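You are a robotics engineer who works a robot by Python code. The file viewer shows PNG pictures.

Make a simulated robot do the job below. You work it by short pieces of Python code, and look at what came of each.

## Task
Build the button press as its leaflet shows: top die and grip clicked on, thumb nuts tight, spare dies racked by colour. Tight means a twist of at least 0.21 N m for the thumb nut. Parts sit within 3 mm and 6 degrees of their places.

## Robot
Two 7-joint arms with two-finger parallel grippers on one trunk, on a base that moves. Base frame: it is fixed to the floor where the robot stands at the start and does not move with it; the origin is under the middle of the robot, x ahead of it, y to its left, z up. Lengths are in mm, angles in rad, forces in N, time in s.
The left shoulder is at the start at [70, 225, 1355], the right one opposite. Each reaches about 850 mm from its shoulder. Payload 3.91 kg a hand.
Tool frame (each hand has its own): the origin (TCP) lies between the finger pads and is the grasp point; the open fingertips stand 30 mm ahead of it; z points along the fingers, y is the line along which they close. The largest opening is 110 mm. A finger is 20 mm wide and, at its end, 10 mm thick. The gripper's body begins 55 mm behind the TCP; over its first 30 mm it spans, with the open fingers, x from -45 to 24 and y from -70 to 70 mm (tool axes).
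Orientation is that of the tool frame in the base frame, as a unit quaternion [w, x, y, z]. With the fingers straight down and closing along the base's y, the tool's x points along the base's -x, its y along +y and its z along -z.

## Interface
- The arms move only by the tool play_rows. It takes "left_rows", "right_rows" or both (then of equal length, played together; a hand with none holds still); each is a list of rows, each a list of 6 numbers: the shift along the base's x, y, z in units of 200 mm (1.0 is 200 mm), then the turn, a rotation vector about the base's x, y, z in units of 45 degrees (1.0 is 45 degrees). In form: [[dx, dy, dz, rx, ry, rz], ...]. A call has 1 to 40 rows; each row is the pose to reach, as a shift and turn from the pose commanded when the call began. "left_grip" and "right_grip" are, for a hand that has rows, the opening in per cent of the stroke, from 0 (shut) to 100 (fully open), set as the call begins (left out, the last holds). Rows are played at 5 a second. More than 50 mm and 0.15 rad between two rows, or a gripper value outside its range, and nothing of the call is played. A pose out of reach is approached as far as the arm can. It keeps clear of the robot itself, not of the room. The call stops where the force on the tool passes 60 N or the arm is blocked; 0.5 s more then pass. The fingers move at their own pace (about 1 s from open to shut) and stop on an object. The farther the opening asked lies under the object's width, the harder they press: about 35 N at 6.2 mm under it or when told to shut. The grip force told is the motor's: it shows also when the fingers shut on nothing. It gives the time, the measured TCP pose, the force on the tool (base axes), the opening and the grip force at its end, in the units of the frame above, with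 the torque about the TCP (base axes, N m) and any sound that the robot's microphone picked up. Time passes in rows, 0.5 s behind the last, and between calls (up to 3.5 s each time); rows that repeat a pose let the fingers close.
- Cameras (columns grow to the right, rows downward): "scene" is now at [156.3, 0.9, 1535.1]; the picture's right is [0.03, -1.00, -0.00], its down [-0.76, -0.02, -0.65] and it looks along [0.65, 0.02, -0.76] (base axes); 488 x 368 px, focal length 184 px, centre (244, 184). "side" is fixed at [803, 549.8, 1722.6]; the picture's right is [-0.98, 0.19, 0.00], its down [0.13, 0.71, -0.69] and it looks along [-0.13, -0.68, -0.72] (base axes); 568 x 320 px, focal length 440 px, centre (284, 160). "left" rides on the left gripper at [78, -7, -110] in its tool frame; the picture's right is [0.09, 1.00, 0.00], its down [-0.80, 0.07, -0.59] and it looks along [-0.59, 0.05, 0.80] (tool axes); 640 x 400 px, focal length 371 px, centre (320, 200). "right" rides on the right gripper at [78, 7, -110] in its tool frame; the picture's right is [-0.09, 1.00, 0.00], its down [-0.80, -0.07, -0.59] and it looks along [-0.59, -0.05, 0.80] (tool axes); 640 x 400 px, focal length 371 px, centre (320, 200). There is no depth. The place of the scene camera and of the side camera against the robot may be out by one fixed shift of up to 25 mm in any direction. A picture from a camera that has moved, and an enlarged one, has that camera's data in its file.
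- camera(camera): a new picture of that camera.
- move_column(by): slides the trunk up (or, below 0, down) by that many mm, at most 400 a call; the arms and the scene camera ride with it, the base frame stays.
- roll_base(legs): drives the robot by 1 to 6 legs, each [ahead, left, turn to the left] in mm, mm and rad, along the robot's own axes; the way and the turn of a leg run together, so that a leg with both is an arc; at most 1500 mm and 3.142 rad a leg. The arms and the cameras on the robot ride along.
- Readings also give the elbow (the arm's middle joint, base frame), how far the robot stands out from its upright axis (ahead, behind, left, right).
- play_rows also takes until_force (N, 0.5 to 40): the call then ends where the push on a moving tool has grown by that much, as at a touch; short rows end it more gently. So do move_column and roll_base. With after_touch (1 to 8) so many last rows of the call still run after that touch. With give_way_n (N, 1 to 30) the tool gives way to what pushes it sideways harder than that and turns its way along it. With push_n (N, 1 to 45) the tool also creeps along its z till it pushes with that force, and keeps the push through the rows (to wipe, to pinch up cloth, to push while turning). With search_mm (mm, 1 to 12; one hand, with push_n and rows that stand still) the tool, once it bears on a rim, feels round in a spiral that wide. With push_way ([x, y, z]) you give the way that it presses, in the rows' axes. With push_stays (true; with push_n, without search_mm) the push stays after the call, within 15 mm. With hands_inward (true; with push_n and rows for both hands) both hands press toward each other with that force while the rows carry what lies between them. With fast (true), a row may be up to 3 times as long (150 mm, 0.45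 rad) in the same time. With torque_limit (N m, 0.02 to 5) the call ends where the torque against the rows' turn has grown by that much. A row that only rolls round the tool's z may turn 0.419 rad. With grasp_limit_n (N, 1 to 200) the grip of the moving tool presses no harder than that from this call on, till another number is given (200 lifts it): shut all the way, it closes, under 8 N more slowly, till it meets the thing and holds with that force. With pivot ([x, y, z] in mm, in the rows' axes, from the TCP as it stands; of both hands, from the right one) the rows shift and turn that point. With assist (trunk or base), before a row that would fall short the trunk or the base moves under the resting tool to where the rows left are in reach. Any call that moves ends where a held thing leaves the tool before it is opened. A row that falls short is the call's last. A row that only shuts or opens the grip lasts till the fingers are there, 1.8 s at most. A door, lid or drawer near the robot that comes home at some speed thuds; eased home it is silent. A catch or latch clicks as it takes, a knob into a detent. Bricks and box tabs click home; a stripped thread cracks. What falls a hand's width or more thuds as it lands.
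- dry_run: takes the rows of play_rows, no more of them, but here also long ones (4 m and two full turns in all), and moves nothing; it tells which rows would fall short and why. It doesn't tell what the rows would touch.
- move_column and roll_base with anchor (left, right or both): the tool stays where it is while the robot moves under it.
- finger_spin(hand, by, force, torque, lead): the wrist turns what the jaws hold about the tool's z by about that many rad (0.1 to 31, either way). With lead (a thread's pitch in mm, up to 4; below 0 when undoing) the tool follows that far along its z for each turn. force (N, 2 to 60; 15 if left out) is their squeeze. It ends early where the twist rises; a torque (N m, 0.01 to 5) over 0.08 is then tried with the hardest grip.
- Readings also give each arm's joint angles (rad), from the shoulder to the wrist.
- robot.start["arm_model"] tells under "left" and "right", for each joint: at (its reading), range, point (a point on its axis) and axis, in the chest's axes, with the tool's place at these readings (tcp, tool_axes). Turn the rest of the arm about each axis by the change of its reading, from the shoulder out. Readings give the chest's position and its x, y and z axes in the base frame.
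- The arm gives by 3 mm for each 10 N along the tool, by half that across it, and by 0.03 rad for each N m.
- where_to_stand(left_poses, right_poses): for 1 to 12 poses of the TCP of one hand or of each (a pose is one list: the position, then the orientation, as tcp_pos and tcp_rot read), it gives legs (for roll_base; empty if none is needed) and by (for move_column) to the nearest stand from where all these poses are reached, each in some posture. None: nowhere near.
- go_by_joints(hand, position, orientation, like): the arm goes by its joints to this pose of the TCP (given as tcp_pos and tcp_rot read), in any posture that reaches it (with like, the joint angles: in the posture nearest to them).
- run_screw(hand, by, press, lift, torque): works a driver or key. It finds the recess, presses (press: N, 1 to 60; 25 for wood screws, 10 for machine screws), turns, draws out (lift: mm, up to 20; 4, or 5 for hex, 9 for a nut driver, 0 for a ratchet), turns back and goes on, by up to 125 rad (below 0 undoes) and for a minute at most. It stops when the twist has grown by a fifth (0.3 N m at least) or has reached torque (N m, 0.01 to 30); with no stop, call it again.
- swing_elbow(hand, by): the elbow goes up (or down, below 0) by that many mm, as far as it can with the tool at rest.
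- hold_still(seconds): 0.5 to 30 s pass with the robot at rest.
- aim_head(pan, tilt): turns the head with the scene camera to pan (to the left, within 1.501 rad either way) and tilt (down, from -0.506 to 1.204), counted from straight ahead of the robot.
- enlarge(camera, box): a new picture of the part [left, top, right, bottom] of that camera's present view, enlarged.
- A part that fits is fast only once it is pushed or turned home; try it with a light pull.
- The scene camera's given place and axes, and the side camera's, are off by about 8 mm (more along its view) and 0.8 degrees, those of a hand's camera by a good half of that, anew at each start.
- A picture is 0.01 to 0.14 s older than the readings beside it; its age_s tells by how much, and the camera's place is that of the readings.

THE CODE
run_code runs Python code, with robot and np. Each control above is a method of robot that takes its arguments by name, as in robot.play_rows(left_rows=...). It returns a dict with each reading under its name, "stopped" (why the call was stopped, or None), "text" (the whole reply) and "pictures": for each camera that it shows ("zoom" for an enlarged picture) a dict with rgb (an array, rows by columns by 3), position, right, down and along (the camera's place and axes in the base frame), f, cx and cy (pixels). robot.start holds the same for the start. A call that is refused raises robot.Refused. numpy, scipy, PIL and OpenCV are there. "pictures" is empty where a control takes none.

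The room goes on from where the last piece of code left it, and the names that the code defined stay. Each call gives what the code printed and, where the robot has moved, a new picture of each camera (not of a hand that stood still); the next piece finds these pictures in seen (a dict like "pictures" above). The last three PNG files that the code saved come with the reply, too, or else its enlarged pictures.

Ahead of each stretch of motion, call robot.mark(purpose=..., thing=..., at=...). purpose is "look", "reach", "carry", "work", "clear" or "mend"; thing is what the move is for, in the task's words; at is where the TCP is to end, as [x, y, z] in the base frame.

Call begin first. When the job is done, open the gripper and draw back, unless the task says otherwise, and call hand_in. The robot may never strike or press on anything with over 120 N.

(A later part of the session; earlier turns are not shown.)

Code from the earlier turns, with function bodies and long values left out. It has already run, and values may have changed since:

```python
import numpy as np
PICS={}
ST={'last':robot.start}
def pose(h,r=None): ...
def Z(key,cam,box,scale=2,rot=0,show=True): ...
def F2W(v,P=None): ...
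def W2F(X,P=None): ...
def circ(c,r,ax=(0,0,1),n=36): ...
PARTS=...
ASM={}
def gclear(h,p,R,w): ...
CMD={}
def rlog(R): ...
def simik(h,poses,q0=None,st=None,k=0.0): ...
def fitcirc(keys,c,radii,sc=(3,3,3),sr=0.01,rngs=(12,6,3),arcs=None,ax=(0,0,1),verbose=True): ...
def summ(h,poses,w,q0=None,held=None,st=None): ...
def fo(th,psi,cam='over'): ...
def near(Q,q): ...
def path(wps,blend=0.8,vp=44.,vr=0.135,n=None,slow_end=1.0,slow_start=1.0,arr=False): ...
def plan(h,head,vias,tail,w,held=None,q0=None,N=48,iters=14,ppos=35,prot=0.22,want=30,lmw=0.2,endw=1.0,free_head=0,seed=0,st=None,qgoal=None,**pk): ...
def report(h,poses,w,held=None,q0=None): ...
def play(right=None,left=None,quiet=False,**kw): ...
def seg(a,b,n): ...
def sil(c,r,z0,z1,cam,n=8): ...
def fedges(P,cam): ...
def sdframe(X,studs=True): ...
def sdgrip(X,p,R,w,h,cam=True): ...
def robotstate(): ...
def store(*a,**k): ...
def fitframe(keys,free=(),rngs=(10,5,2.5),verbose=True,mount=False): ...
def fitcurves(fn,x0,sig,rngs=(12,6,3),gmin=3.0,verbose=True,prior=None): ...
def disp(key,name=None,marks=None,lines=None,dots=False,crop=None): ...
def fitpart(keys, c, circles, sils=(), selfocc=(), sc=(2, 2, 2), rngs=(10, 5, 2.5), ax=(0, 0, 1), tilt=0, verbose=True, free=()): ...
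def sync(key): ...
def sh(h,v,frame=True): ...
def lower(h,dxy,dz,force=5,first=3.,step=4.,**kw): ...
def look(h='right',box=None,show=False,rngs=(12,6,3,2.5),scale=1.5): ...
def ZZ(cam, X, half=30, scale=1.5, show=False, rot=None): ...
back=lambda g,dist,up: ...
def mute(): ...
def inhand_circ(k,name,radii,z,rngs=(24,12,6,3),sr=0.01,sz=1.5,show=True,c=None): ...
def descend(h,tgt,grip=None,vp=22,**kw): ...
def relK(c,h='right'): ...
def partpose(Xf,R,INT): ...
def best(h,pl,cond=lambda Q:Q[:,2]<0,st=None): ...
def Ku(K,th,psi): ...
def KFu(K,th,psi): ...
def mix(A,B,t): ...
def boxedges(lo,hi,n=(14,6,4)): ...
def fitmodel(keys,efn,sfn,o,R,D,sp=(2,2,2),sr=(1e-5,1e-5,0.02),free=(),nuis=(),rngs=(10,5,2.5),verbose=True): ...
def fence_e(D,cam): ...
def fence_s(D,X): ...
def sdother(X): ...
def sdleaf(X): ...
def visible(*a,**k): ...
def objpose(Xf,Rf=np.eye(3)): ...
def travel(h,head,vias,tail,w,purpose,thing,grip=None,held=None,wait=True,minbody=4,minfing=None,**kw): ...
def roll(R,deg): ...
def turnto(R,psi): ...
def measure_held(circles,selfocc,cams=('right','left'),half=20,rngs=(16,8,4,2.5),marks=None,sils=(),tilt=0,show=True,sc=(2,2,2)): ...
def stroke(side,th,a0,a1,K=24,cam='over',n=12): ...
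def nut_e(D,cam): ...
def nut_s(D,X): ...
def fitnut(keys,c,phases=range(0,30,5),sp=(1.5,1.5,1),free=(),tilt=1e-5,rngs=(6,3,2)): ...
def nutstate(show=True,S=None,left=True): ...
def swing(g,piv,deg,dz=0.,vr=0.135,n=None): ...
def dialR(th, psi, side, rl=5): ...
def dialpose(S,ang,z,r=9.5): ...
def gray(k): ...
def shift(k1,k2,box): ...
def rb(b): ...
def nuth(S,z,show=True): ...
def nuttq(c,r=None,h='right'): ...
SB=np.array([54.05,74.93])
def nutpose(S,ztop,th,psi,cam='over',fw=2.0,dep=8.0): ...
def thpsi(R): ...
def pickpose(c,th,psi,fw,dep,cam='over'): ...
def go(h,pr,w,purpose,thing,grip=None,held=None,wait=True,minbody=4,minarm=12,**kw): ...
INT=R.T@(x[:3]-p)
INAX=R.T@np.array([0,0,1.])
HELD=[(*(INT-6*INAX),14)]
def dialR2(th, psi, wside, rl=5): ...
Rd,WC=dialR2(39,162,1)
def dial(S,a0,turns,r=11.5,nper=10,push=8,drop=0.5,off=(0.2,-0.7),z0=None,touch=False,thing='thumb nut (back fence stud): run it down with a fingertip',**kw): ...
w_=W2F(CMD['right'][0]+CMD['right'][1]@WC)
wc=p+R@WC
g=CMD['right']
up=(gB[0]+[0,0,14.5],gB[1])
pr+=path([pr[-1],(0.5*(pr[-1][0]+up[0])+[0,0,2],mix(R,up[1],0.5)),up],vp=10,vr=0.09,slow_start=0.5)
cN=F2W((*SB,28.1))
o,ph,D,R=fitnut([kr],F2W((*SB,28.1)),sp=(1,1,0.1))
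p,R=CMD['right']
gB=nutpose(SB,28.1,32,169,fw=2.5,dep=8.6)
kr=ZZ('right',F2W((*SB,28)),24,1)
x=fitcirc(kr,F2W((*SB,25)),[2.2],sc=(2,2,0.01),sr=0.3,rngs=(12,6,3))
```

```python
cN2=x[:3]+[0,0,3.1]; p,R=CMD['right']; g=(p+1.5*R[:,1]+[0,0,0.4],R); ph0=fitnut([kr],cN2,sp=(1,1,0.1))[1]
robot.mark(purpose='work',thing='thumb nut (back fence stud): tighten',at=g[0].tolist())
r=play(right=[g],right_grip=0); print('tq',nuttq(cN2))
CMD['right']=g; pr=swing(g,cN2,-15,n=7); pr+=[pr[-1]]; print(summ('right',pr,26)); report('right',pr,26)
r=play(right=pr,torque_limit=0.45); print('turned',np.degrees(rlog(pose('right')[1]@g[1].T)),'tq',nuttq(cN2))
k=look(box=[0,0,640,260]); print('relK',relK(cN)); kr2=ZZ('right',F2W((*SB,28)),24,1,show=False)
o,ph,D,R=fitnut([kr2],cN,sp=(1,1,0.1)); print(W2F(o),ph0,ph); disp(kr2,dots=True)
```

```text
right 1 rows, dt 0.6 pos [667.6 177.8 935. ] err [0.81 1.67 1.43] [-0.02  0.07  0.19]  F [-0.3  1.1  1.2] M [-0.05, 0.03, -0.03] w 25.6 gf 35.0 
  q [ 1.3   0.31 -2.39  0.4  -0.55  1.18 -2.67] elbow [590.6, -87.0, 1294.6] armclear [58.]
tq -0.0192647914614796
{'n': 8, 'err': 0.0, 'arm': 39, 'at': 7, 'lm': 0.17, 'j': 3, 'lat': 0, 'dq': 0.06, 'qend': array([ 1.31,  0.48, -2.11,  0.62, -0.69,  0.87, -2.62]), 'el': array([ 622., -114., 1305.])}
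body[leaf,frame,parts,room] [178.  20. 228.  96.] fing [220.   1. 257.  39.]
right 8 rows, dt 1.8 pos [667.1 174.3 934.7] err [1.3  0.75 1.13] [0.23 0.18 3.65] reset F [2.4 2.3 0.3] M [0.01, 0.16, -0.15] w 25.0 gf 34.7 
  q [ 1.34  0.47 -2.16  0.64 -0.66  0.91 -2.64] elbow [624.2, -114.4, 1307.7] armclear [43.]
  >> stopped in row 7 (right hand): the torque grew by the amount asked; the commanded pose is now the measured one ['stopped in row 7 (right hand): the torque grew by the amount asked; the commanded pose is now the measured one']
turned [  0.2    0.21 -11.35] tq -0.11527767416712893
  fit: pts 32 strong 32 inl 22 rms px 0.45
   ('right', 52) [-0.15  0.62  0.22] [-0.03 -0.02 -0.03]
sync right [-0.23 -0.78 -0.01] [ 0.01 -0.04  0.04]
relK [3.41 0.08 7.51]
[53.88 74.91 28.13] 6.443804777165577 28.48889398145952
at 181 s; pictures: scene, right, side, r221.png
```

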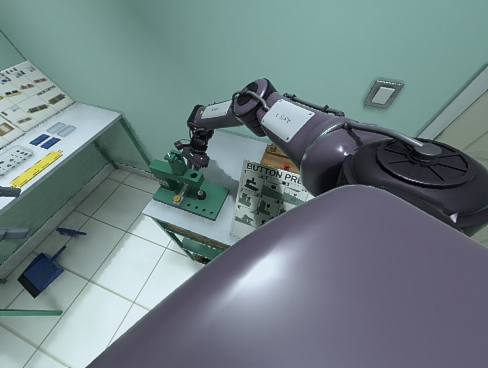

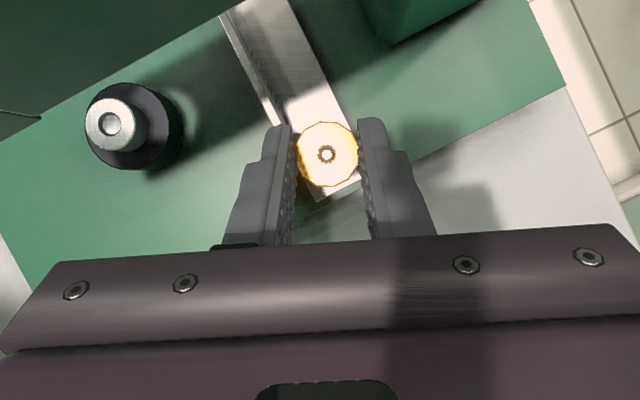

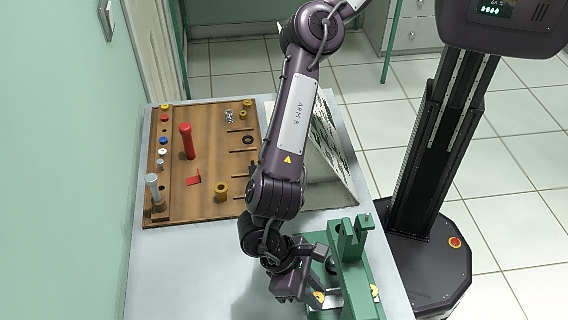

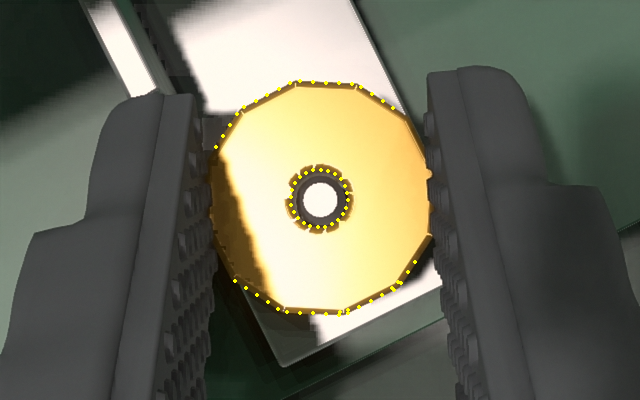

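```python
g=CMD['right']; pr=swing(g,cN,-3.5,n=2); pr+=[pr[-1]]; report('right',pr,26)
r=play(right=pr,torque_limit=0.6); print('turned',np.degrees(rlog(pose('right')[1]@g[1].T)),'tq',nuttq(cN))
k=look(box=[0,0,640,260]); print('relK',relK(cN)); kr2=ZZ('right',F2W((*SB,28)),24,1,show=False)
o,ph,D,R=fitnut([kr2],cN,sp=(1,1,0.1)); print(W2F(o),ph); disp(kr2,dots=True); kk=ZZ('left',F2W((*SB,25)),22,1,show=True)
```

```text
body[leaf,frame,parts,room] [178.  22. 228.  96.] fing [219.   2. 256.  41.]
right 3 rows, dt 1.0 pos [667.2 173.9 934.9] err [0.63 0.97 0.21] [ 0.26 -0.3   2.13] reset F [ 2.5  0.5 -0.6] M [0.01, 0.07, -0.18] w 25.2 gf 34.5 
  q [ 1.34  0.49 -2.13  0.67 -0.67  0.87 -2.63] elbow [628.6, -117.3, 1313.7] armclear [40.]
  >> stopped in row 3 (right hand): the torque grew by the amount asked; the commanded pose is now the measured one ['stopped in row 3 (right hand): the torque grew by the amount asked; the commanded pose is now the measured one']
turned [ 0.27 -0.29 -1.37] tq -0.16463334782651598
  fit: pts 31 strong 30 inl 26 rms px 0.49
   ('right', 53) [0.2  0.43 0.68] [-0.03 -0.03 -0.02]
sync right [-0.36 -0.13 -0.59] [-0.1   0.02  0.07]
relK [ 3.38 -0.49  7.92]
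[53.77 75.58 28.12] 28.129429141735322
at 182 s; pictures: scene, side, r223.png, l224.png
```

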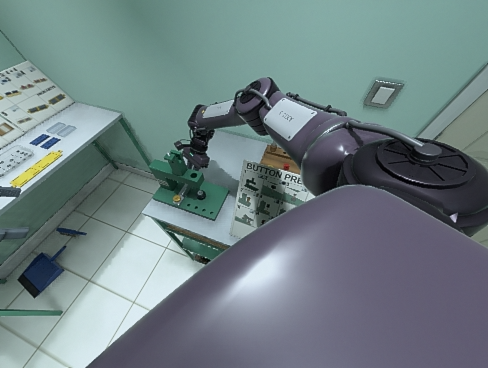

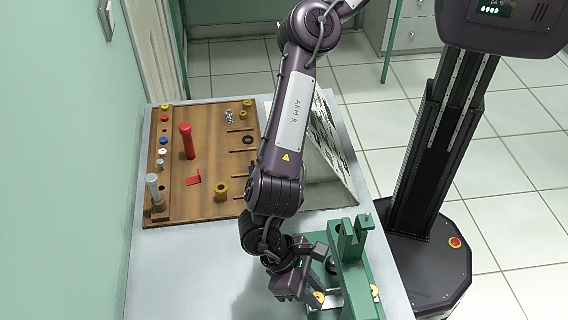

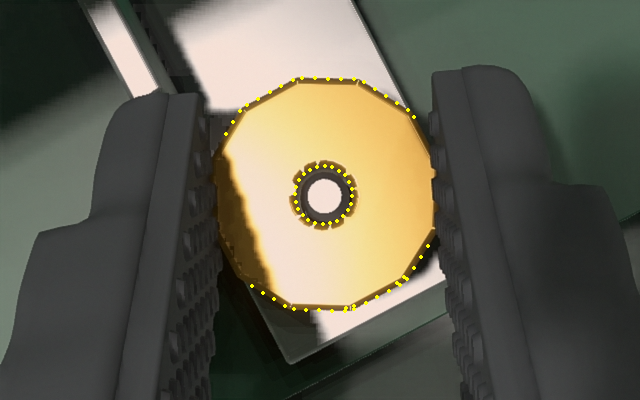

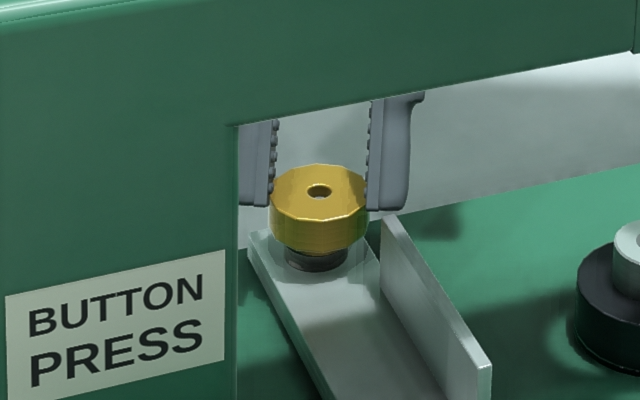

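```python
ASM['nutB']=(54.05,74.93,13.7,12.2,28.1)
print([(k,d['cam']) for k,d in list(PICS.items())[:70]])
Z('lf','left',[20,40,220,260],1.5,180)
```

```text
[('s0', 'scene'), ('l0', 'left'), ('d0', 'side'), ('S', 'scene'), ('D', 'side'), ('L', 'left'), ('R', 'right'), ('s1', 'scene'), ('l1', 'left'), ('d1', 'side'), ('d2', 'side'), ('s2', 'scene'), ('s3', 'scene'), ('d3', 'side'), ('d4', 'side'), ('s4', 'scene'), ('s5', 'scene'), ('l2', 'left'), ('r2', 'right'), ('r3', 'right'), ('l3', 'left'), ('r4', 'right'), ('r5', 'right'), ('l5', 'left'), ('l6', 'left'), ('l7', 'left'), ('r6', 'right'), ('r7', 'right'), ('r8', 'right'), ('r9', 'right'), ('l9', 'left'), ('d9', 'side'), ('l9b', 'left'), ('l10', 'left'), ('d10', 'side'), ('l11', 'left'), ('r101', 'right'), ('_tmp', 'left'), ('r102', 'right'), ('r103', 'right'), ('r104', 'right'), ('l105', 'left'), ('l106', 'left'), ('d107', 'side'), ('r108', 'right'), ('l109', 'left'), ('r20', 'right'), ('l110', 'left'), ('l111', 'left'), ('d21', 'side'), ('l21', 'left'), ('l112', 'left'), ('r22', 'right'), ('r23', 'right'), ('r113', 'right'), ('l114', 'left'), ('l115', 'left'), ('d116', 'side'), ('r117', 'right'), ('l118', 'left'), ('d119', 'side'), ('r120', 'right'), ('r121', 'right'), ('r122', 'right'), ('l123', 'left'), ('r124', 'right'), ('l125', 'left'), ('r126', 'right'), ('l127', 'left'), ('r128', 'right')]
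at 182 s; pictures: lf.png
```

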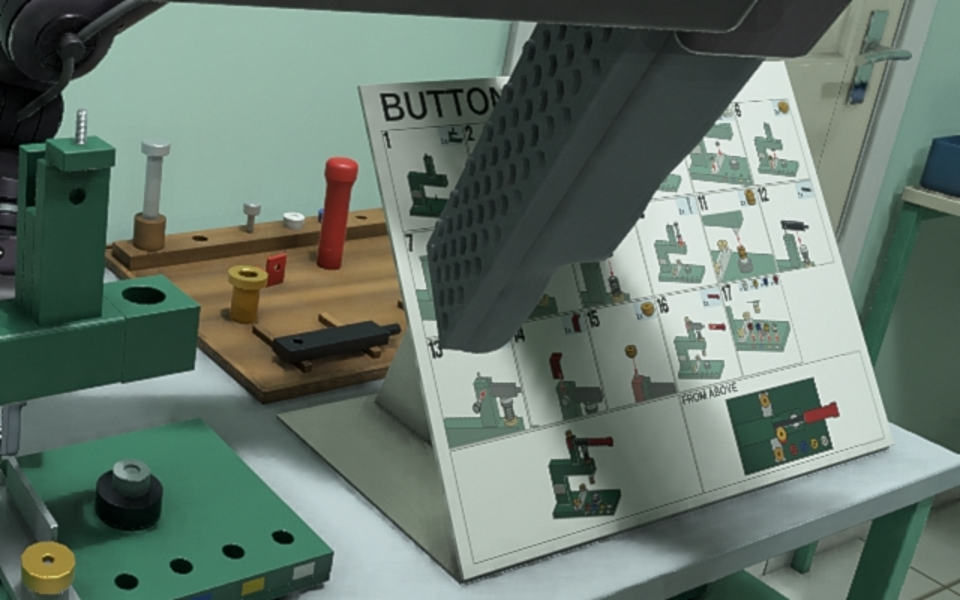

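```python
import os,glob
fs=sorted(glob.glob('*.png'),key=os.path.getmtime); print(os.getcwd(),fs[:70])
```

```text
/workdir/runs/start0 ['a.png', 'b.png', 'c.png', 's0.png', 'l0.png', 'd0.png', 'D.png', 's1.png', 'l1.png', 'd1.png', 'd2.png', 's3.png', 'd3.png', 's4.png', 'l2.png', 'r2.png', 'd4.png', 's2.png', 's5.png', 'r4.png', 'r3.png', 'l3.png', 'r5.png', 'l5.png', 'l6.png', 'r6.png', 'r7.png', 'r8.png', 'l9.png', 'd9.png', 'l10.png', 'd10.png', 'r9.png', 'l11.png', 'r102.png', 'l106.png', 'd107.png', 'r104.png', 'l109.png', 'l111.png', 'd21.png', 'l21.png', 'r20.png', 'l7.png', 'r22.png', 'm.png', 'r113.png', 'l115.png', 'd116.png', 'l118.png', 'd119.png', 'r120.png', 'r121.png', 'r124.png', 'l125.png', 'l127.png', 'r128.png', 'l129.png', 'r30.png', 'r133.png', 'l134.png', 'd135.png', 'l136.png', 'r137.png', 'l139.png', 'r138.png', 'r140.png', 'r143.png', 'l144.png', 'r146.png']
at 182 s; pictures: none, as the robot has not moved
```

View /workdir/runs/start0/a.png

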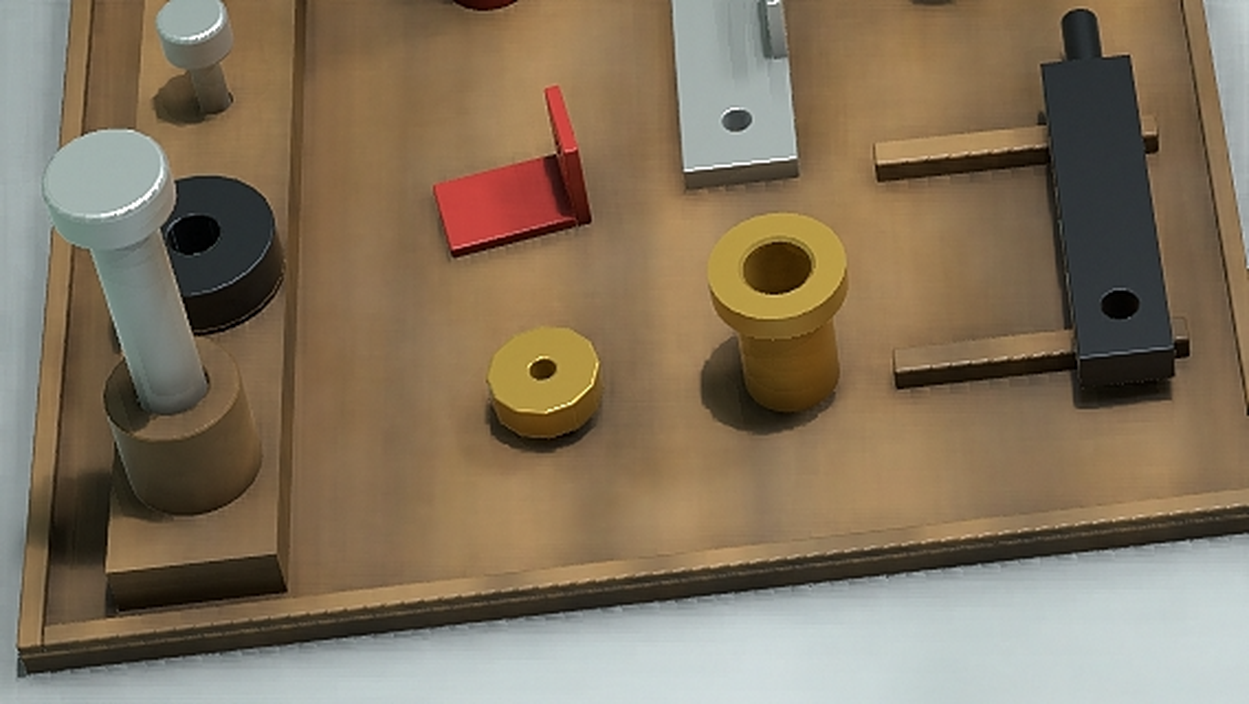

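View /workdir/runs/start0/b.png

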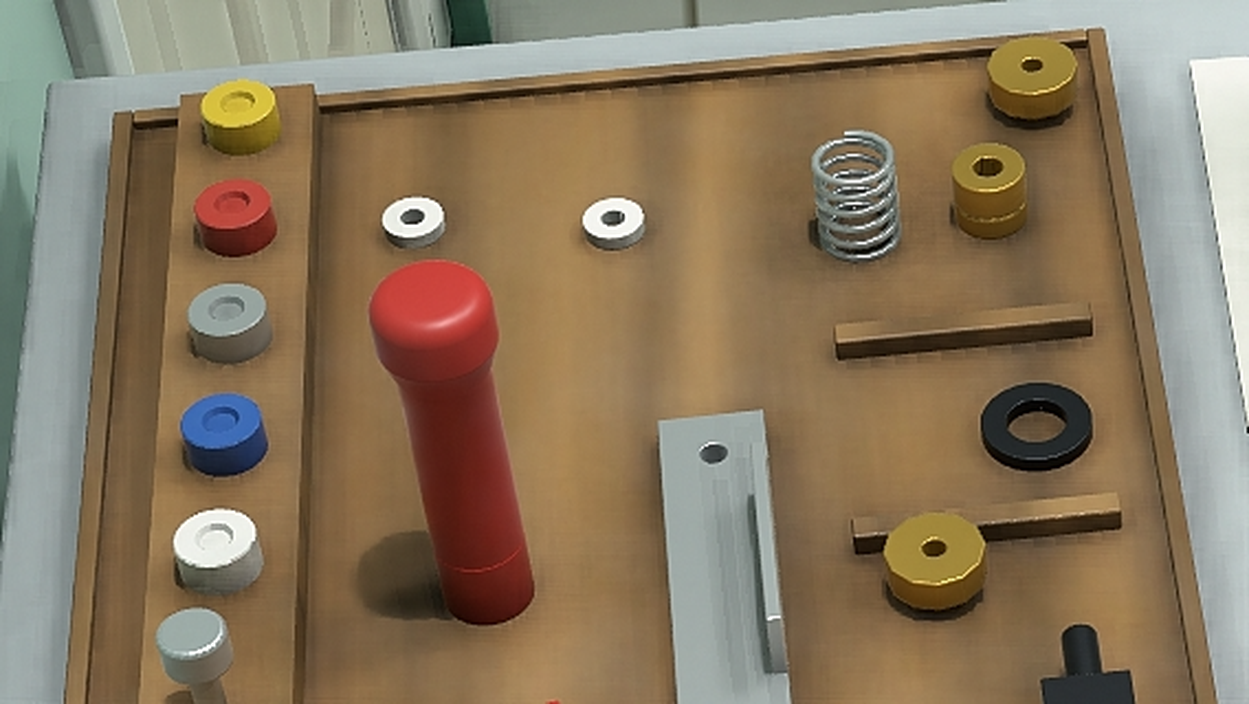

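View /workdir/runs/start0/c.png

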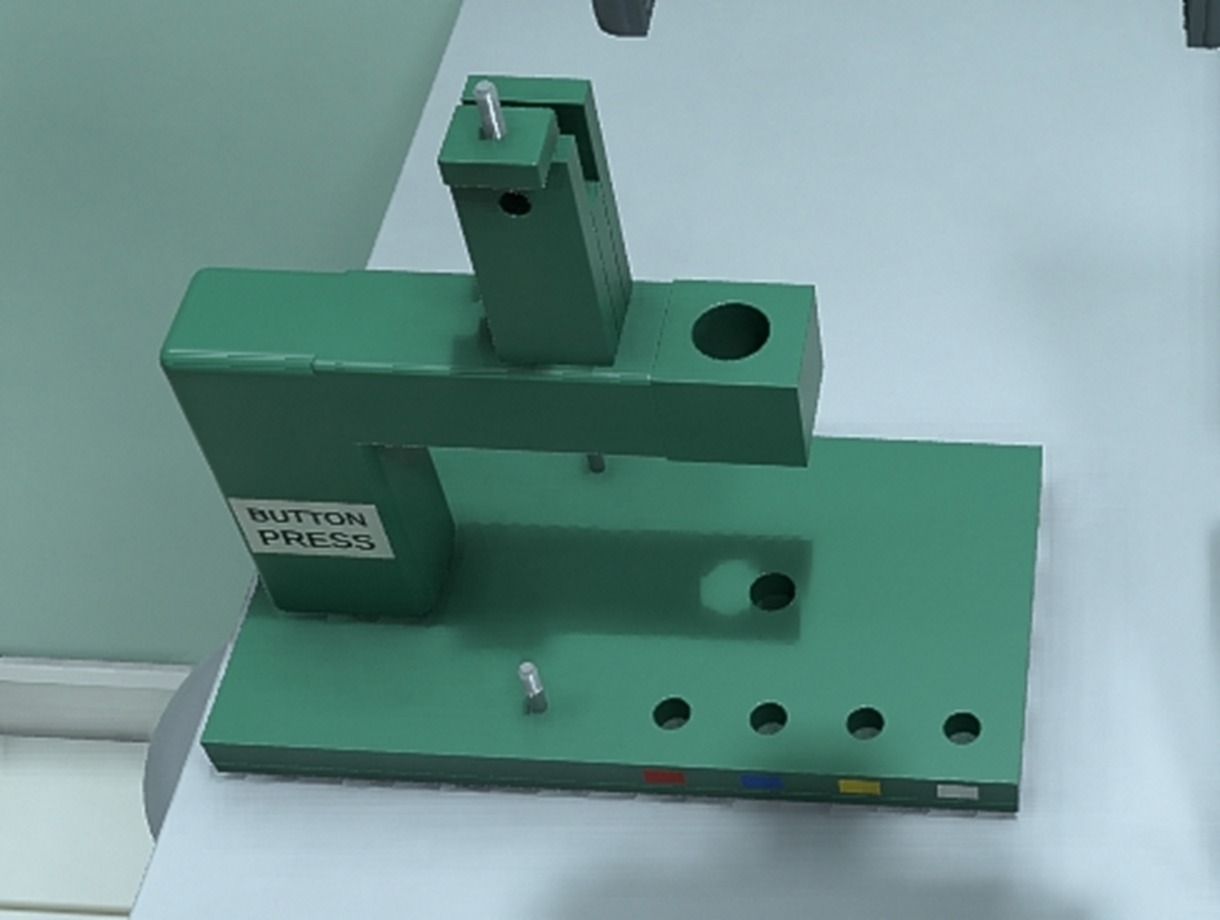

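```python
store('S1',robot.camera(camera='scene')['pictures']['scene'],'scene')
Z('lf1','scene',[228,175,312,238],2,0)
Z('lf2','left',[20,120,127,187],2,180)
Z('lf3','left',[50,75,157,142],2,180)
```

```text
at 182 s; pictures: lf1.png, lf2.png, lf3.png
```

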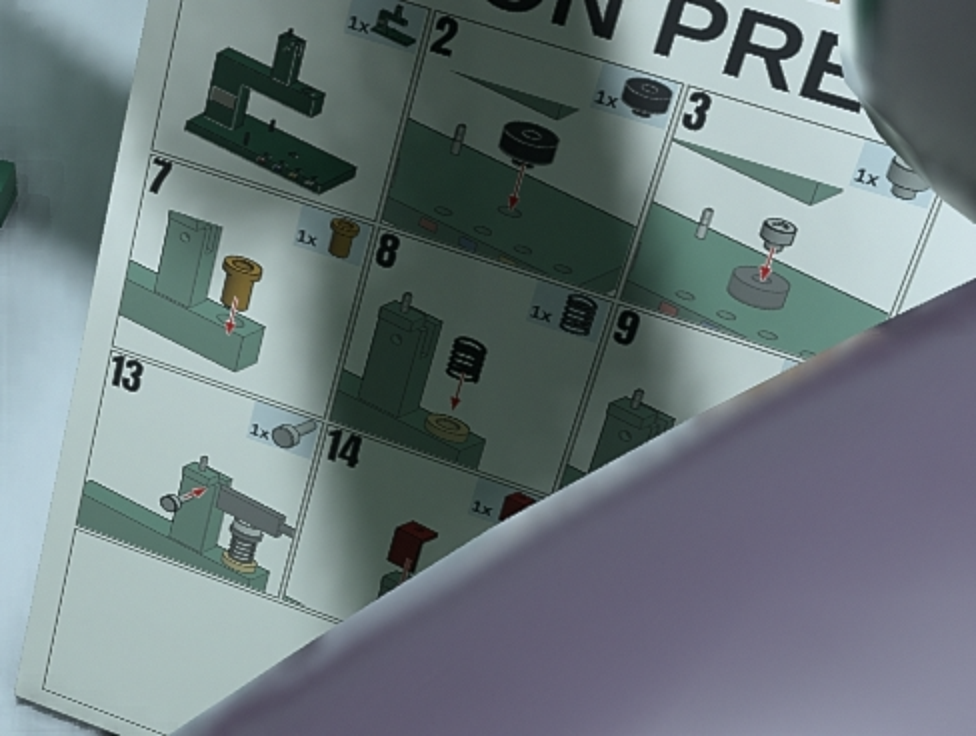

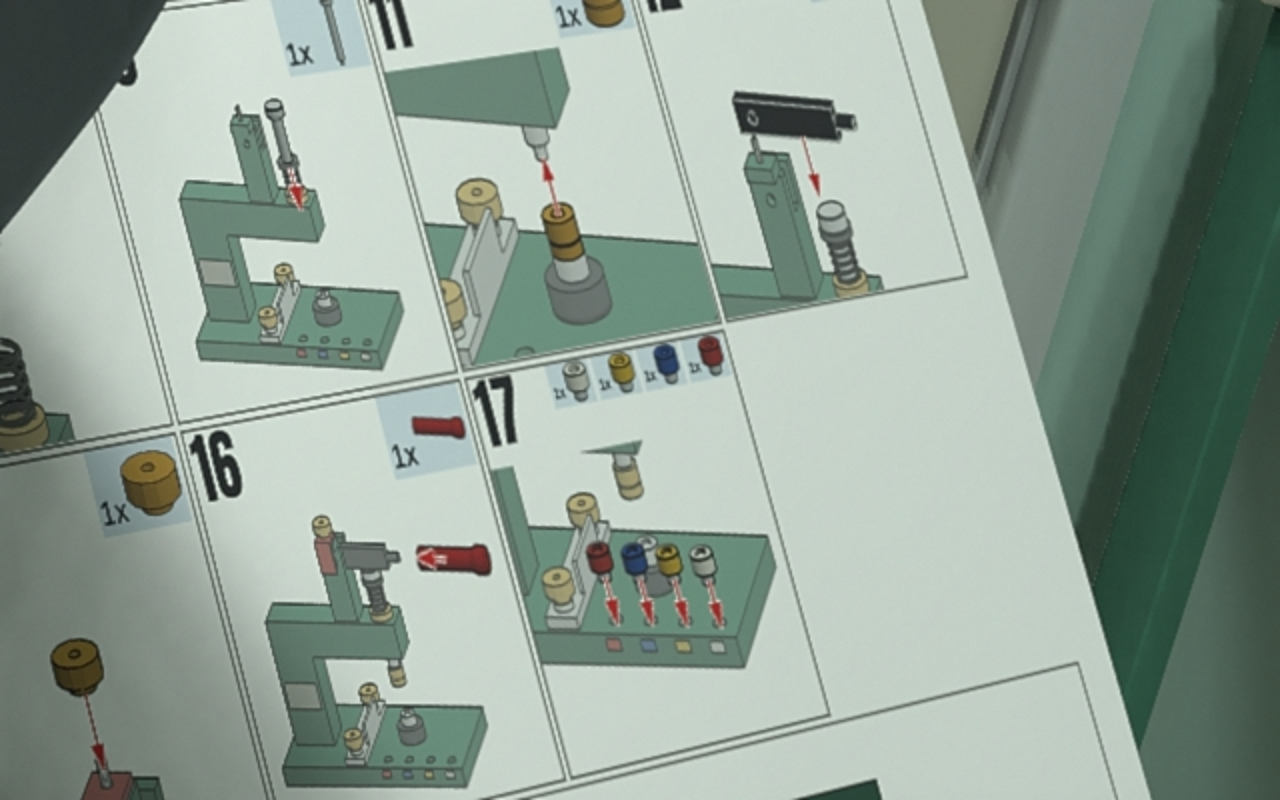

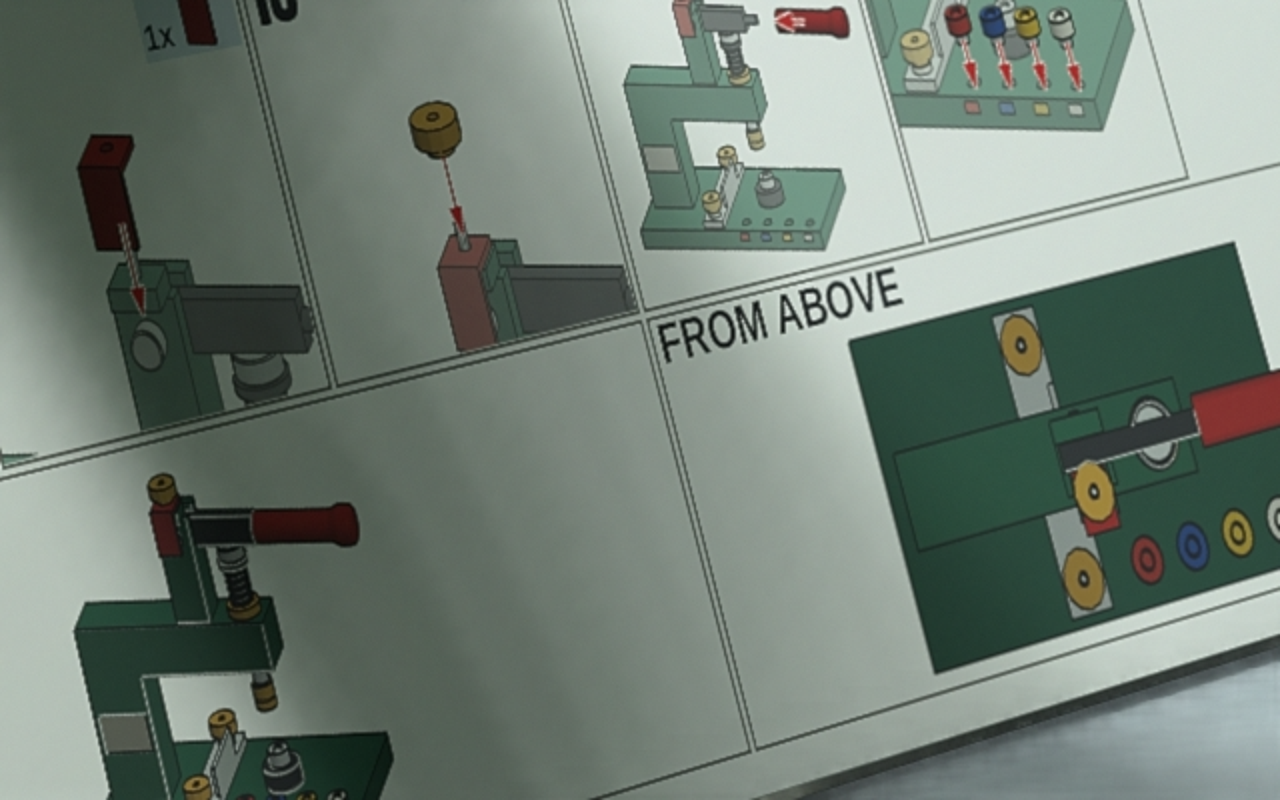

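```python
cb=np.array([818.7,-130.8,912.]); pb=PARTS.pop('bush')
def opt(g,w,cond=lambda Q:Q[:,2]<-1.3):
    b,f=gclear('right',*g,w); s=best('right',g,cond=cond); return 'b%.0f f%.0f '%(b.min(),f.min())+('-' if s is None else 'c%d l%.2f'%(s[1],s[2]))
for th in (25,32,40):
    print('pick',th,' | '.join('%d:%s'%(psi,opt(pickpose(cb,th,psi,0,5.5),44)) for psi in range(40,161,20)))
    print('place',th,' | '.join('%d:%s'%(psi,opt(pickpose(F2W((0,0,148)),th,psi,0,5.5),40)) for psi in range(40,161,20)))
    print('hover',th,' | '.join('%d:%s'%(psi,opt(pickpose(F2W((0,0,192)),th,psi,0,5.5),34)) for psi in range(40,161,20)))
PARTS['bush']=pb
```

```text
pick 25 40:b63 f35 - | 60:b78 f32 c75 l0.72 | 80:b75 f32 c-10 l0.02 | 100:b71 f32 - | 120:b64 f33 c65 l0.48 | 140:b51 f36 c63 l0.16 | 160:b52 f38 c50 l0.25
place 25 40:b7 f-0 c78 l0.36 | 60:b23 f2 c62 l0.45 | 80:b36 f2 c57 l0.55 | 100:b36 f2 c51 l0.46 | 120:b26 f2 c52 l0.43 | 140:b15 f-0 c63 l0.46 | 160:b5 f-1 c70 l0.47
hover 25 40:b31 f2 c100 l0.32 | 60:b44 f5 c86 l0.40 | 80:b54 f13 c74 l0.52 | 100:b59 f13 c67 l0.53 | 120:b55 f5 c62 l0.40 | 140:b50 f2 c69 l0.46 | 160:b43 f1 c77 l0.43
pick 32 40:b49 f35 - | 60:b73 f32 c69 l0.37 | 80:b62 f32 c76 l0.94 | 100:b56 f32 c75 l0.13 | 120:b57 f33 c64 l0.48 | 140:b43 f36 c59 l0.22 | 160:b39 f38 c52 l0.28
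place 32 40:b18 f0 c69 l0.33 | 60:b34 f2 c66 l0.45 | 80:b47 f2 c52 l0.51 | 100:b47 f2 c39 l0.50 | 120:b37 f2 c52 l0.61 | 140:b25 f0 c68 l0.64 | 160:b12 f-0 c78 l0.42
hover 32 40:b39 f3 c98 l0.32 | 60:b51 f6 c79 l0.46 | 80:b62 f14 c63 l0.46 | 100:b67 f14 c58 l0.41 | 120:b60 f6 c59 l0.53 | 140:b54 f3 c74 l0.58 | 160:b47 f2 c84 l0.46
pick 40 40:b42 f35 c24 l0.34 | 60:b63 f32 c50 l0.81 | 80:b48 f32 c71 l0.48 | 100:b42 f32 c61 l0.90 | 120:b42 f33 c56 l0.58 | 140:b37 f36 c53 l0.28 | 160:b22 f38 c34 l0.24
place 40 40:b30 f2 c78 l0.33 | 60:b47 f2 c60 l0.38 | 80:b59 f2 c47 l0.33 | 100:b37 f2 c24 l0.24 | 120:b45 f2 c47 l0.70 | 140:b37 f2 c68 l0.57 | 160:b24 f1 c79 l0.42
hover 40 40:b46 f4 c103 l0.28 | 60:b58 f8 c66 l0.38 | 80:b70 f16 c56 l0.38 | 100:b67 f16 c41 l0.47 | 120:b66 f8 c55 l0.64 | 140:b58 f4 c68 l0.68 | 160:b49 f4 c87 l0.44
at 182 s; pictures: none, as the robot has not moved
```

```python
g=CMD['right']; sk=ASM.pop('nutB'); print([(w,gclear('right',*g,w)[1][1].round(1)) for w in (25,30,34,38,42,46)]); ASM['nutB']=sk
gp=pickpose(cb,30,100,0,5.5); hov=(gp[0]+[0,0,30],gp[1])
head=[g,back(g,8,16)]; tail=[(hov[0]+[-5,15,25],hov[1]),hov]
pr1=plan('right',head,[(np.array([730,80,1000.]),fo(32,135))],tail,44,iters=14,prot=0.2,lmw=0.15,slow_end=1.4,slow_start=1.6); report('right',pr1,44)
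Q,e=simik('right',pr1+path([hov,gp],vp=22)); q1=Q[-1]; print(q1)
INT2=gp[1].T@(cb-gp[0]); AX=gp[1].T@np.array([0,0,1.]); HELD2=[(*(INT2-4*AX),17),(*(INT2-20*AX),12.5),(*(INT2-34*AX),12.5)]
pb=PARTS.pop('bush')
for psi in (80,100):
    gb=partpose((0,0,141+43.4+6),fo(30,psi),INT2)
    pr2=plan('right',[gp,(gp[0]+[0,0,40],gp[1])],[(np.array([760,-20,1050.]),fo(30,105)),(np.array([670,70,1125.]),fo(30,100))],[(gb[0]+[8,-4,14],gb[1]),gb],34,HELD2,q0=q1,iters=14,lmw=0.15,slow_end=1.4,slow_start=1.6); V2=ST['vias']; report('right',pr2,34,HELD2)
PARTS['bush']=pb
```

```text
[(25, np.float64(1.5)), (30, np.float64(1.5)), (34, np.float64(1.5)), (38, np.float64(1.5)), (42, np.float64(1.5)), (46, np.float64(1.5))]
cost 7.1 {'n': 12, 'err': 0.0, 'arm': 41, 'at': 0, 'lm': 0.37, 'j': 3, 'lat': 1, 'dq': 0.21, 'qend': array([ 1.32,  1.62, -2.  ,  1.49, -0.47,  0.39, -2.18]), 'el': array([ 669., -427., 1377.])}
body[leaf,frame,parts,room] [ 94.  25.  74. 106.] fing [96.  9. 25. 50.]
[ 1.27  1.55 -2.07  1.43 -0.34  0.41 -2.13]
cost 5.4 {'n': 12, 'err': 0.0, 'arm': 52, 'at': 8, 'lm': 0.47, 'j': 5, 'lat': 8, 'dq': 0.2, 'qend': array([ 1.55,  1.15, -1.74,  2.02, -0.95, -0.37, -1.06]), 'el': array([ 698., -286., 1380.])}
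body[leaf,frame,parts,room] [ 28.  58.  65. 108.] fing [55. 14. 43. 49.] held [89.  3. 17.  8.]
cost 5.3 {'n': 12, 'err': 0.0, 'arm': 52, 'at': 9, 'lm': 0.42, 'j': 5, 'lat': 5, 'dq': 0.17, 'qend': array([ 1.54,  1.21, -1.73,  1.96, -0.88, -0.14, -1.48]), 'el': array([ 698., -303., 1379.])}
body[leaf,frame,parts,room] [ 33.  64.  65. 108.] fing [56. 14. 43. 49.] held [84.  3. 17.  8.]
at 182 s; pictures: none, as the robot has not moved
```

```python
r=go('right',pr1,44,'reach','bushing',grip=40)
k=ZZ('right',cb,30,1); sync(k); x=inhand_circ(k,'bush',[8.3,17],912,sz=0.01,sr=0.7); print('relK at grasp',relK(x[:3]+[0,0,30]))
kd=ZZ('side',cb-[0,0,20],40,2,show=True); kk=ZZ('left',F2W((0,75,25)),60,1,show=True)
```

```text
body[leaf,frame,parts,room] [94. 21. 74. 96.] fing [96.  1. 25. 40.]
right 13 rows, dt 3.5 pos [ 819.2 -136.6  970.4] err [-0.43  0.47  2.92] [-0.07 -0.08  0.61]  F [-0.3  0.   0.2] M [0.0, 0.0, -0.01] w 44.2 gf 0.1 
  q [ 1.34  1.64 -2.    1.52 -0.49  0.38 -2.2 ] elbow [667.5, -434.4, 1375.4] armclear [71.]
  posture off plan by 0.03
sync right [-0.95  0.43  1.88] [-0.11 -0.06  0.49]
  fit: pts 144 strong 144 inl 144 rms px 0.19
bush [ 817.54 -130.81  912.      9.42   17.05] moved by [-1.18 -0.01]
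relK at grasp [-0.39 -0.2   3.34]
at 185 s; pictures: scene, right, side, r225.png, d226.png, l227.png
```

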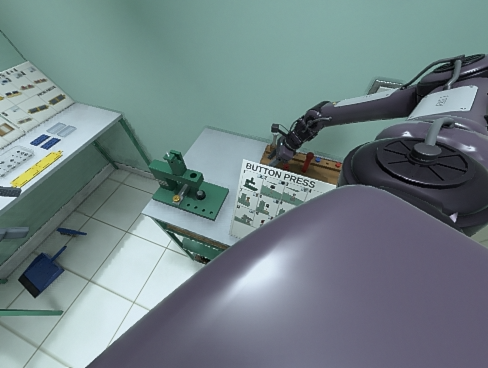

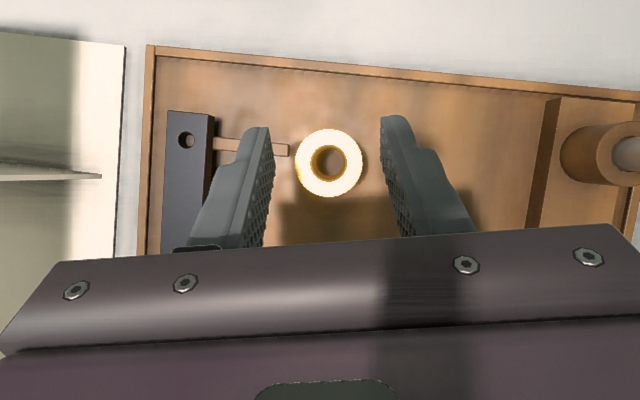

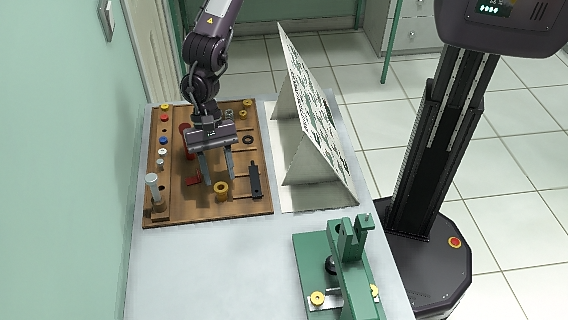

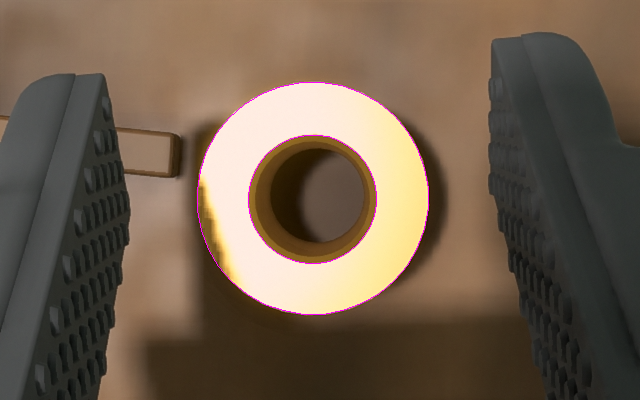

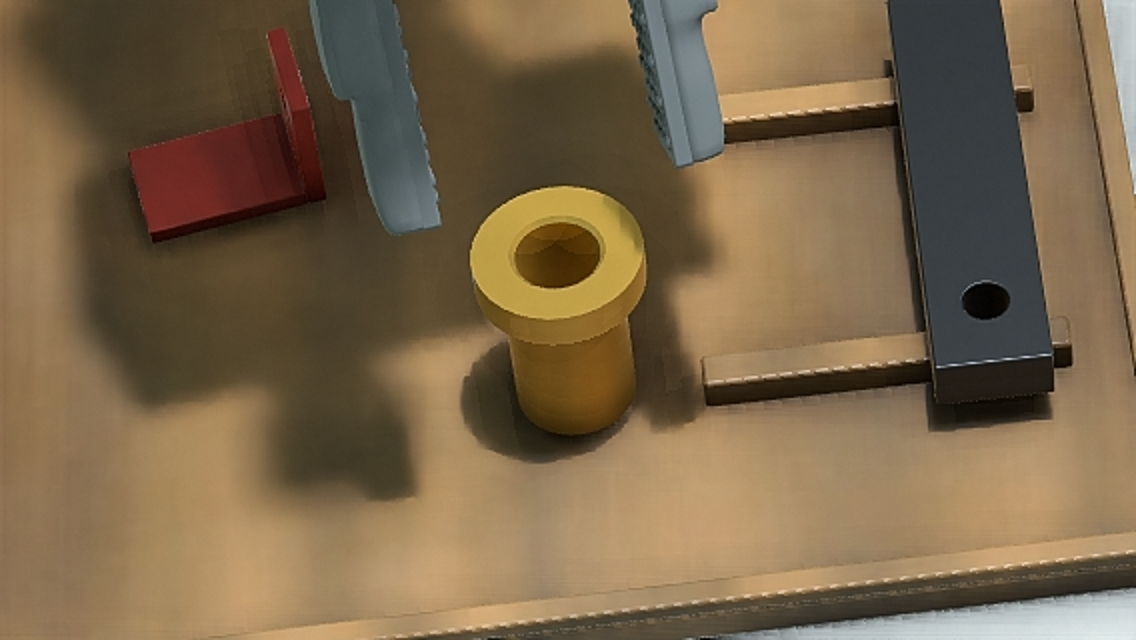

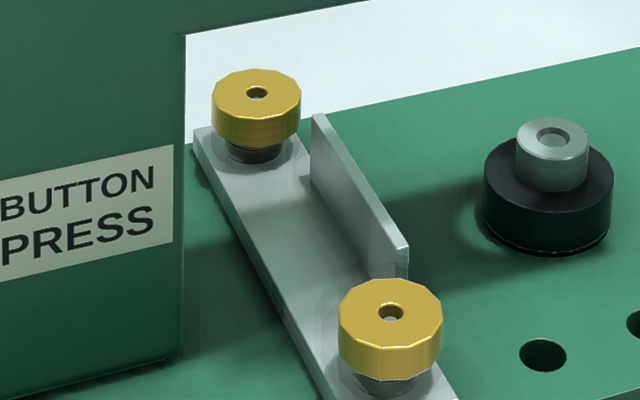

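```python
cb=x[:3].copy(); gp=pickpose(cb,30,100,0.5,6.2); pb=PARTS.pop('bush')
robot.mark(purpose='reach',thing='bushing',at=gp[0].tolist())
r=descend('right',gp,vp=16)
k=ZZ('right',cb,26,1); sync(k); PARTS['bush']=pb; x=inhand_circ(k,'bush',[9.4,17],912,sz=1.5,sr=0.01,c=cb); PARTS.pop('bush'); print('relK',relK(x[:3]))
```

```text
right 4 rows, dt 2.0 pos [ 818.9 -135.   936.5] err [ 0.36  2.58 -0.28] [-0.09 -0.01 -0.3 ]  F [-0.5 -0.6  0. ] M [0.02, 0.02, 0.01] w 44.2 gf 0.0 
  q [ 1.26  1.55 -2.05  1.45 -0.34  0.38 -2.13] elbow [675.5, -411.8, 1369.0] armclear [75.]
sync right [-0.13  1.43 -0.8 ] [-0.09  0.05 -0.23]
  fit: pts 144 strong 144 inl 144 rms px 0.19
bush [ 818.04 -130.79  912.21    9.4    17.  ] moved by [-0.68  0.01]
relK [-1.18  0.35  7.25]
at 187 s; pictures: scene, right, side, r228.png
```

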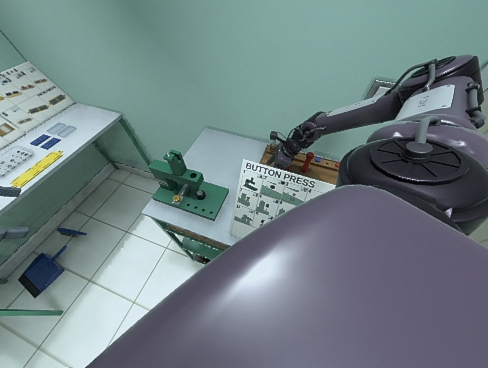

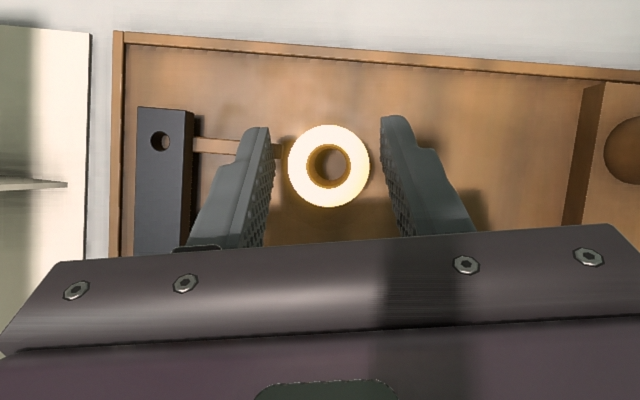

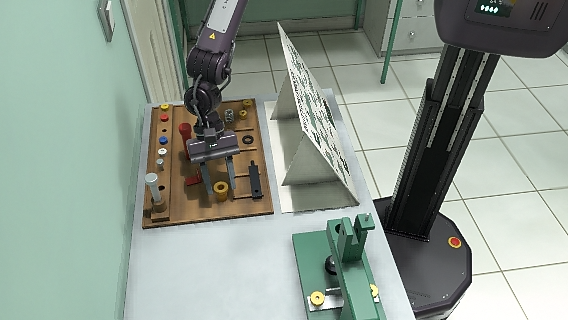

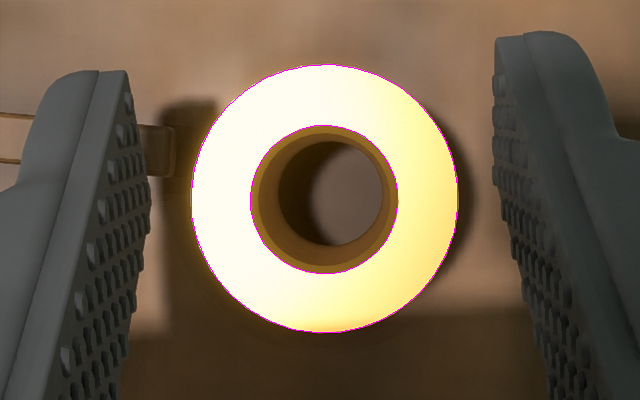

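```python
def grasped(c,spheres):
    global INT,INAX,HELD
    p,R=CMD['right']; INT=R.T@(np.array(c)-p); INT[1]=0; INAX=R.T@np.array([0,0,1.]); HELD=[(*(INT-d*INAX),r) for d,r in spheres]; print('INT',INT); return R
R=grasped(x[:3],[(4,17),(20,12.5),(34,12.5)]); g=CMD['right']
gb=partpose((0,0,141+43.6+5),turnto(R,95),INT)
pr=plan('right',[g,(g[0]+[0,0,40],g[1])],V2,[(gb[0]+[8,-4,14],gb[1]),gb],34,HELD,iters=10,ppos=15,prot=0.1,lmw=0.15,slow_end=1.6,slow_start=1.8,vp=38)
r=go('right',pr,34,'carry','bushing',grip=0,held=HELD)
c,ks=measure_held([(0,17),(0,9.4),(-8,17),(-43.6,12)],[(17,-8,0),(12,-43.6,0)],half=32,sils=[(12,-43.6,-8)],tilt=0.03,marks=[F2W((0,0,141))])
```

```text
INT [-7.41  0.   23.13]
cost 5.3 {'n': 14, 'err': 0.0, 'arm': 51, 'at': 10, 'lm': 0.3, 'j': 5, 'lat': 7, 'dq': 0.18, 'qend': array([ 1.51,  1.2 , -1.71,  1.97, -0.89, -0.21, -1.38]), 'el': array([ 698., -300., 1376.])}
body[leaf,frame,parts,room] [32. 61. 61. 95.] fing [54. 14. 30. 36.] held [79.  2. 12. -3.]
right 15 rows, dt 3.9 pos [ 600.9   99.8 1097.1] err [-0.29  0.34  0.38] [ 0.46 -0.11  0.02]  F [ 0.9 -0.1 -0.9] M [-0.03, -0.01, 0.03] w 33.4 gf 34.8 
  q [ 1.55  1.2  -1.75  2.   -0.87 -0.22 -1.38] elbow [699.0, -303.7, 1380.8] armclear [55.]
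  posture off plan by 0.04
  fit: pts 133 strong 128 inl 96 rms px 0.5
   ('right', 56) [0.46 0.59 0.58] [-0.04  0.03 -0.02]
sync right [ 0.18 -1.16 -0.09] [ 0.39 -0.15  0.01]
from grasp [  0.24  -0.93 189.59]
  fit: pts 364 strong 346 inl 324 rms px 0.48
   ('left', 56) [-0.07 -0.2  -0.15] [ 0.01 -0.03  0.03]
sync left [ 0.62 -1.42  0.46] [ 0.03 -0.02 -0.09]
  fit: pts 213 strong 209 inl 177 rms px 0.5
fit [  0.25  -0.59 190.31] in tool [-6.76  0.04 22.68] [-7.41  0.   23.13] axis [-0.33  0.14]
at 191 s; pictures: scene, right, side, r231.png, l232.png
```

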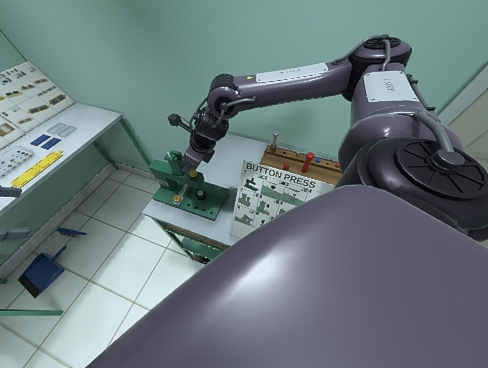

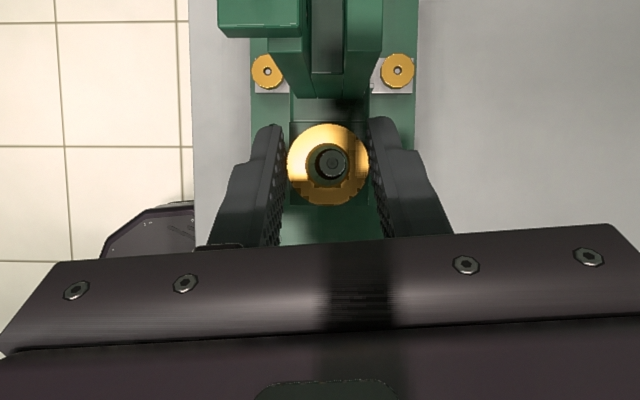

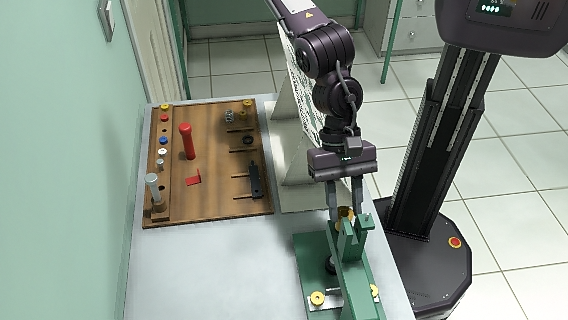

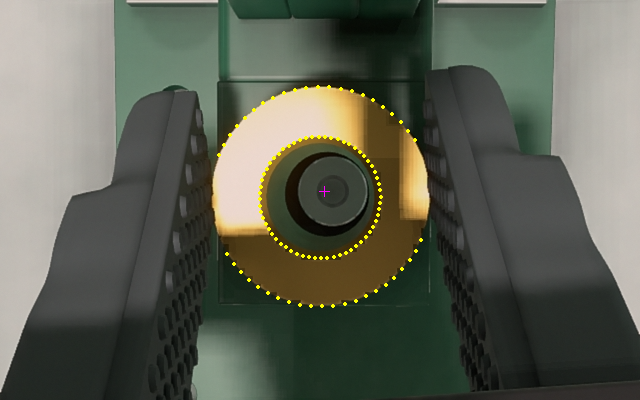

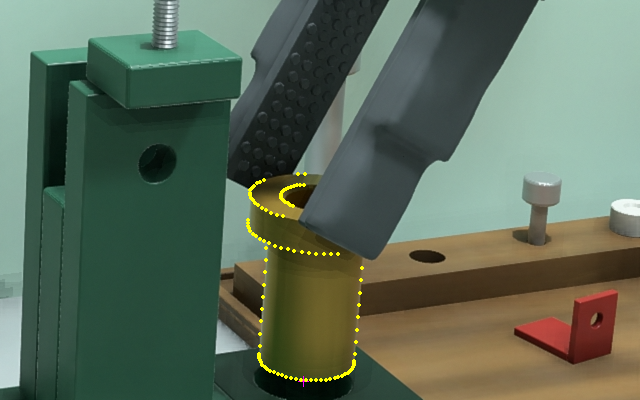

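```python
robot.mark(purpose='carry',thing='bushing',at=(CMD['right'][0]+[-0.4,0.6,-41.5]).tolist())
r=lower('right',(-0.4,0.65),42.5,force=6,first=3,step=5)
c,ks=measure_held([(0,17),(0,9.4),(-8,17)],[(17,-8,0)],half=28,tilt=0.03)
```

```text
right 9 rows, dt 1.2 pos [ 601.2  100.7 1091.4] err [ 0.24  1.71 37.23] [-0.08 -0.07  0.14] reset F [ 0.5  0.3 -0.4] M [-0.01, -0.01, 0.02] w 33.4 gf 35.0 
  q [ 1.53  1.19 -1.75  1.99 -0.85 -0.23 -1.38] elbow [701.2, -303.5, 1377.3] armclear [53.]
  >> stopped in row 4 (right hand): the force on the tool changed by as much as was asked; the commanded pose now lies on the row's line, as far along as the tool got ["stopped in row 4 (right hand): the force on the tool changed by as much as was asked; the commanded pose now lies on the row's line, as far along as the tool got"]
  went [-0.21  2.36 -5.27]
  fit: pts 129 strong 121 inl 97 rms px 0.56
   ('right', 57) [1.32 0.1  0.74] [-0.02 -0.09 -0.01]
sync right [ 0.71 -1.06 -1.11] [-0.02  0.12 -0.06]
from grasp [  0.74   0.35 183.2 ]
  fit: pts 364 strong 342 inl 323 rms px 0.44
   ('left', 57) [ 0.2  -0.31  0.11] [-0.    0.01 -0.02]
sync left [ 0.33  0.56 -0.58] [-0.03  0.01 -0.01]
  fit: pts 163 strong 160 inl 138 rms px 0.42
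fit [  0.74   0.69 183.66] in tool [-6.88  0.03 22.9 ] [-7.41  0.   23.13] axis [-0.31 -0.7 ]
at 193 s; pictures: scene, right, side, r235.png, l236.png
```

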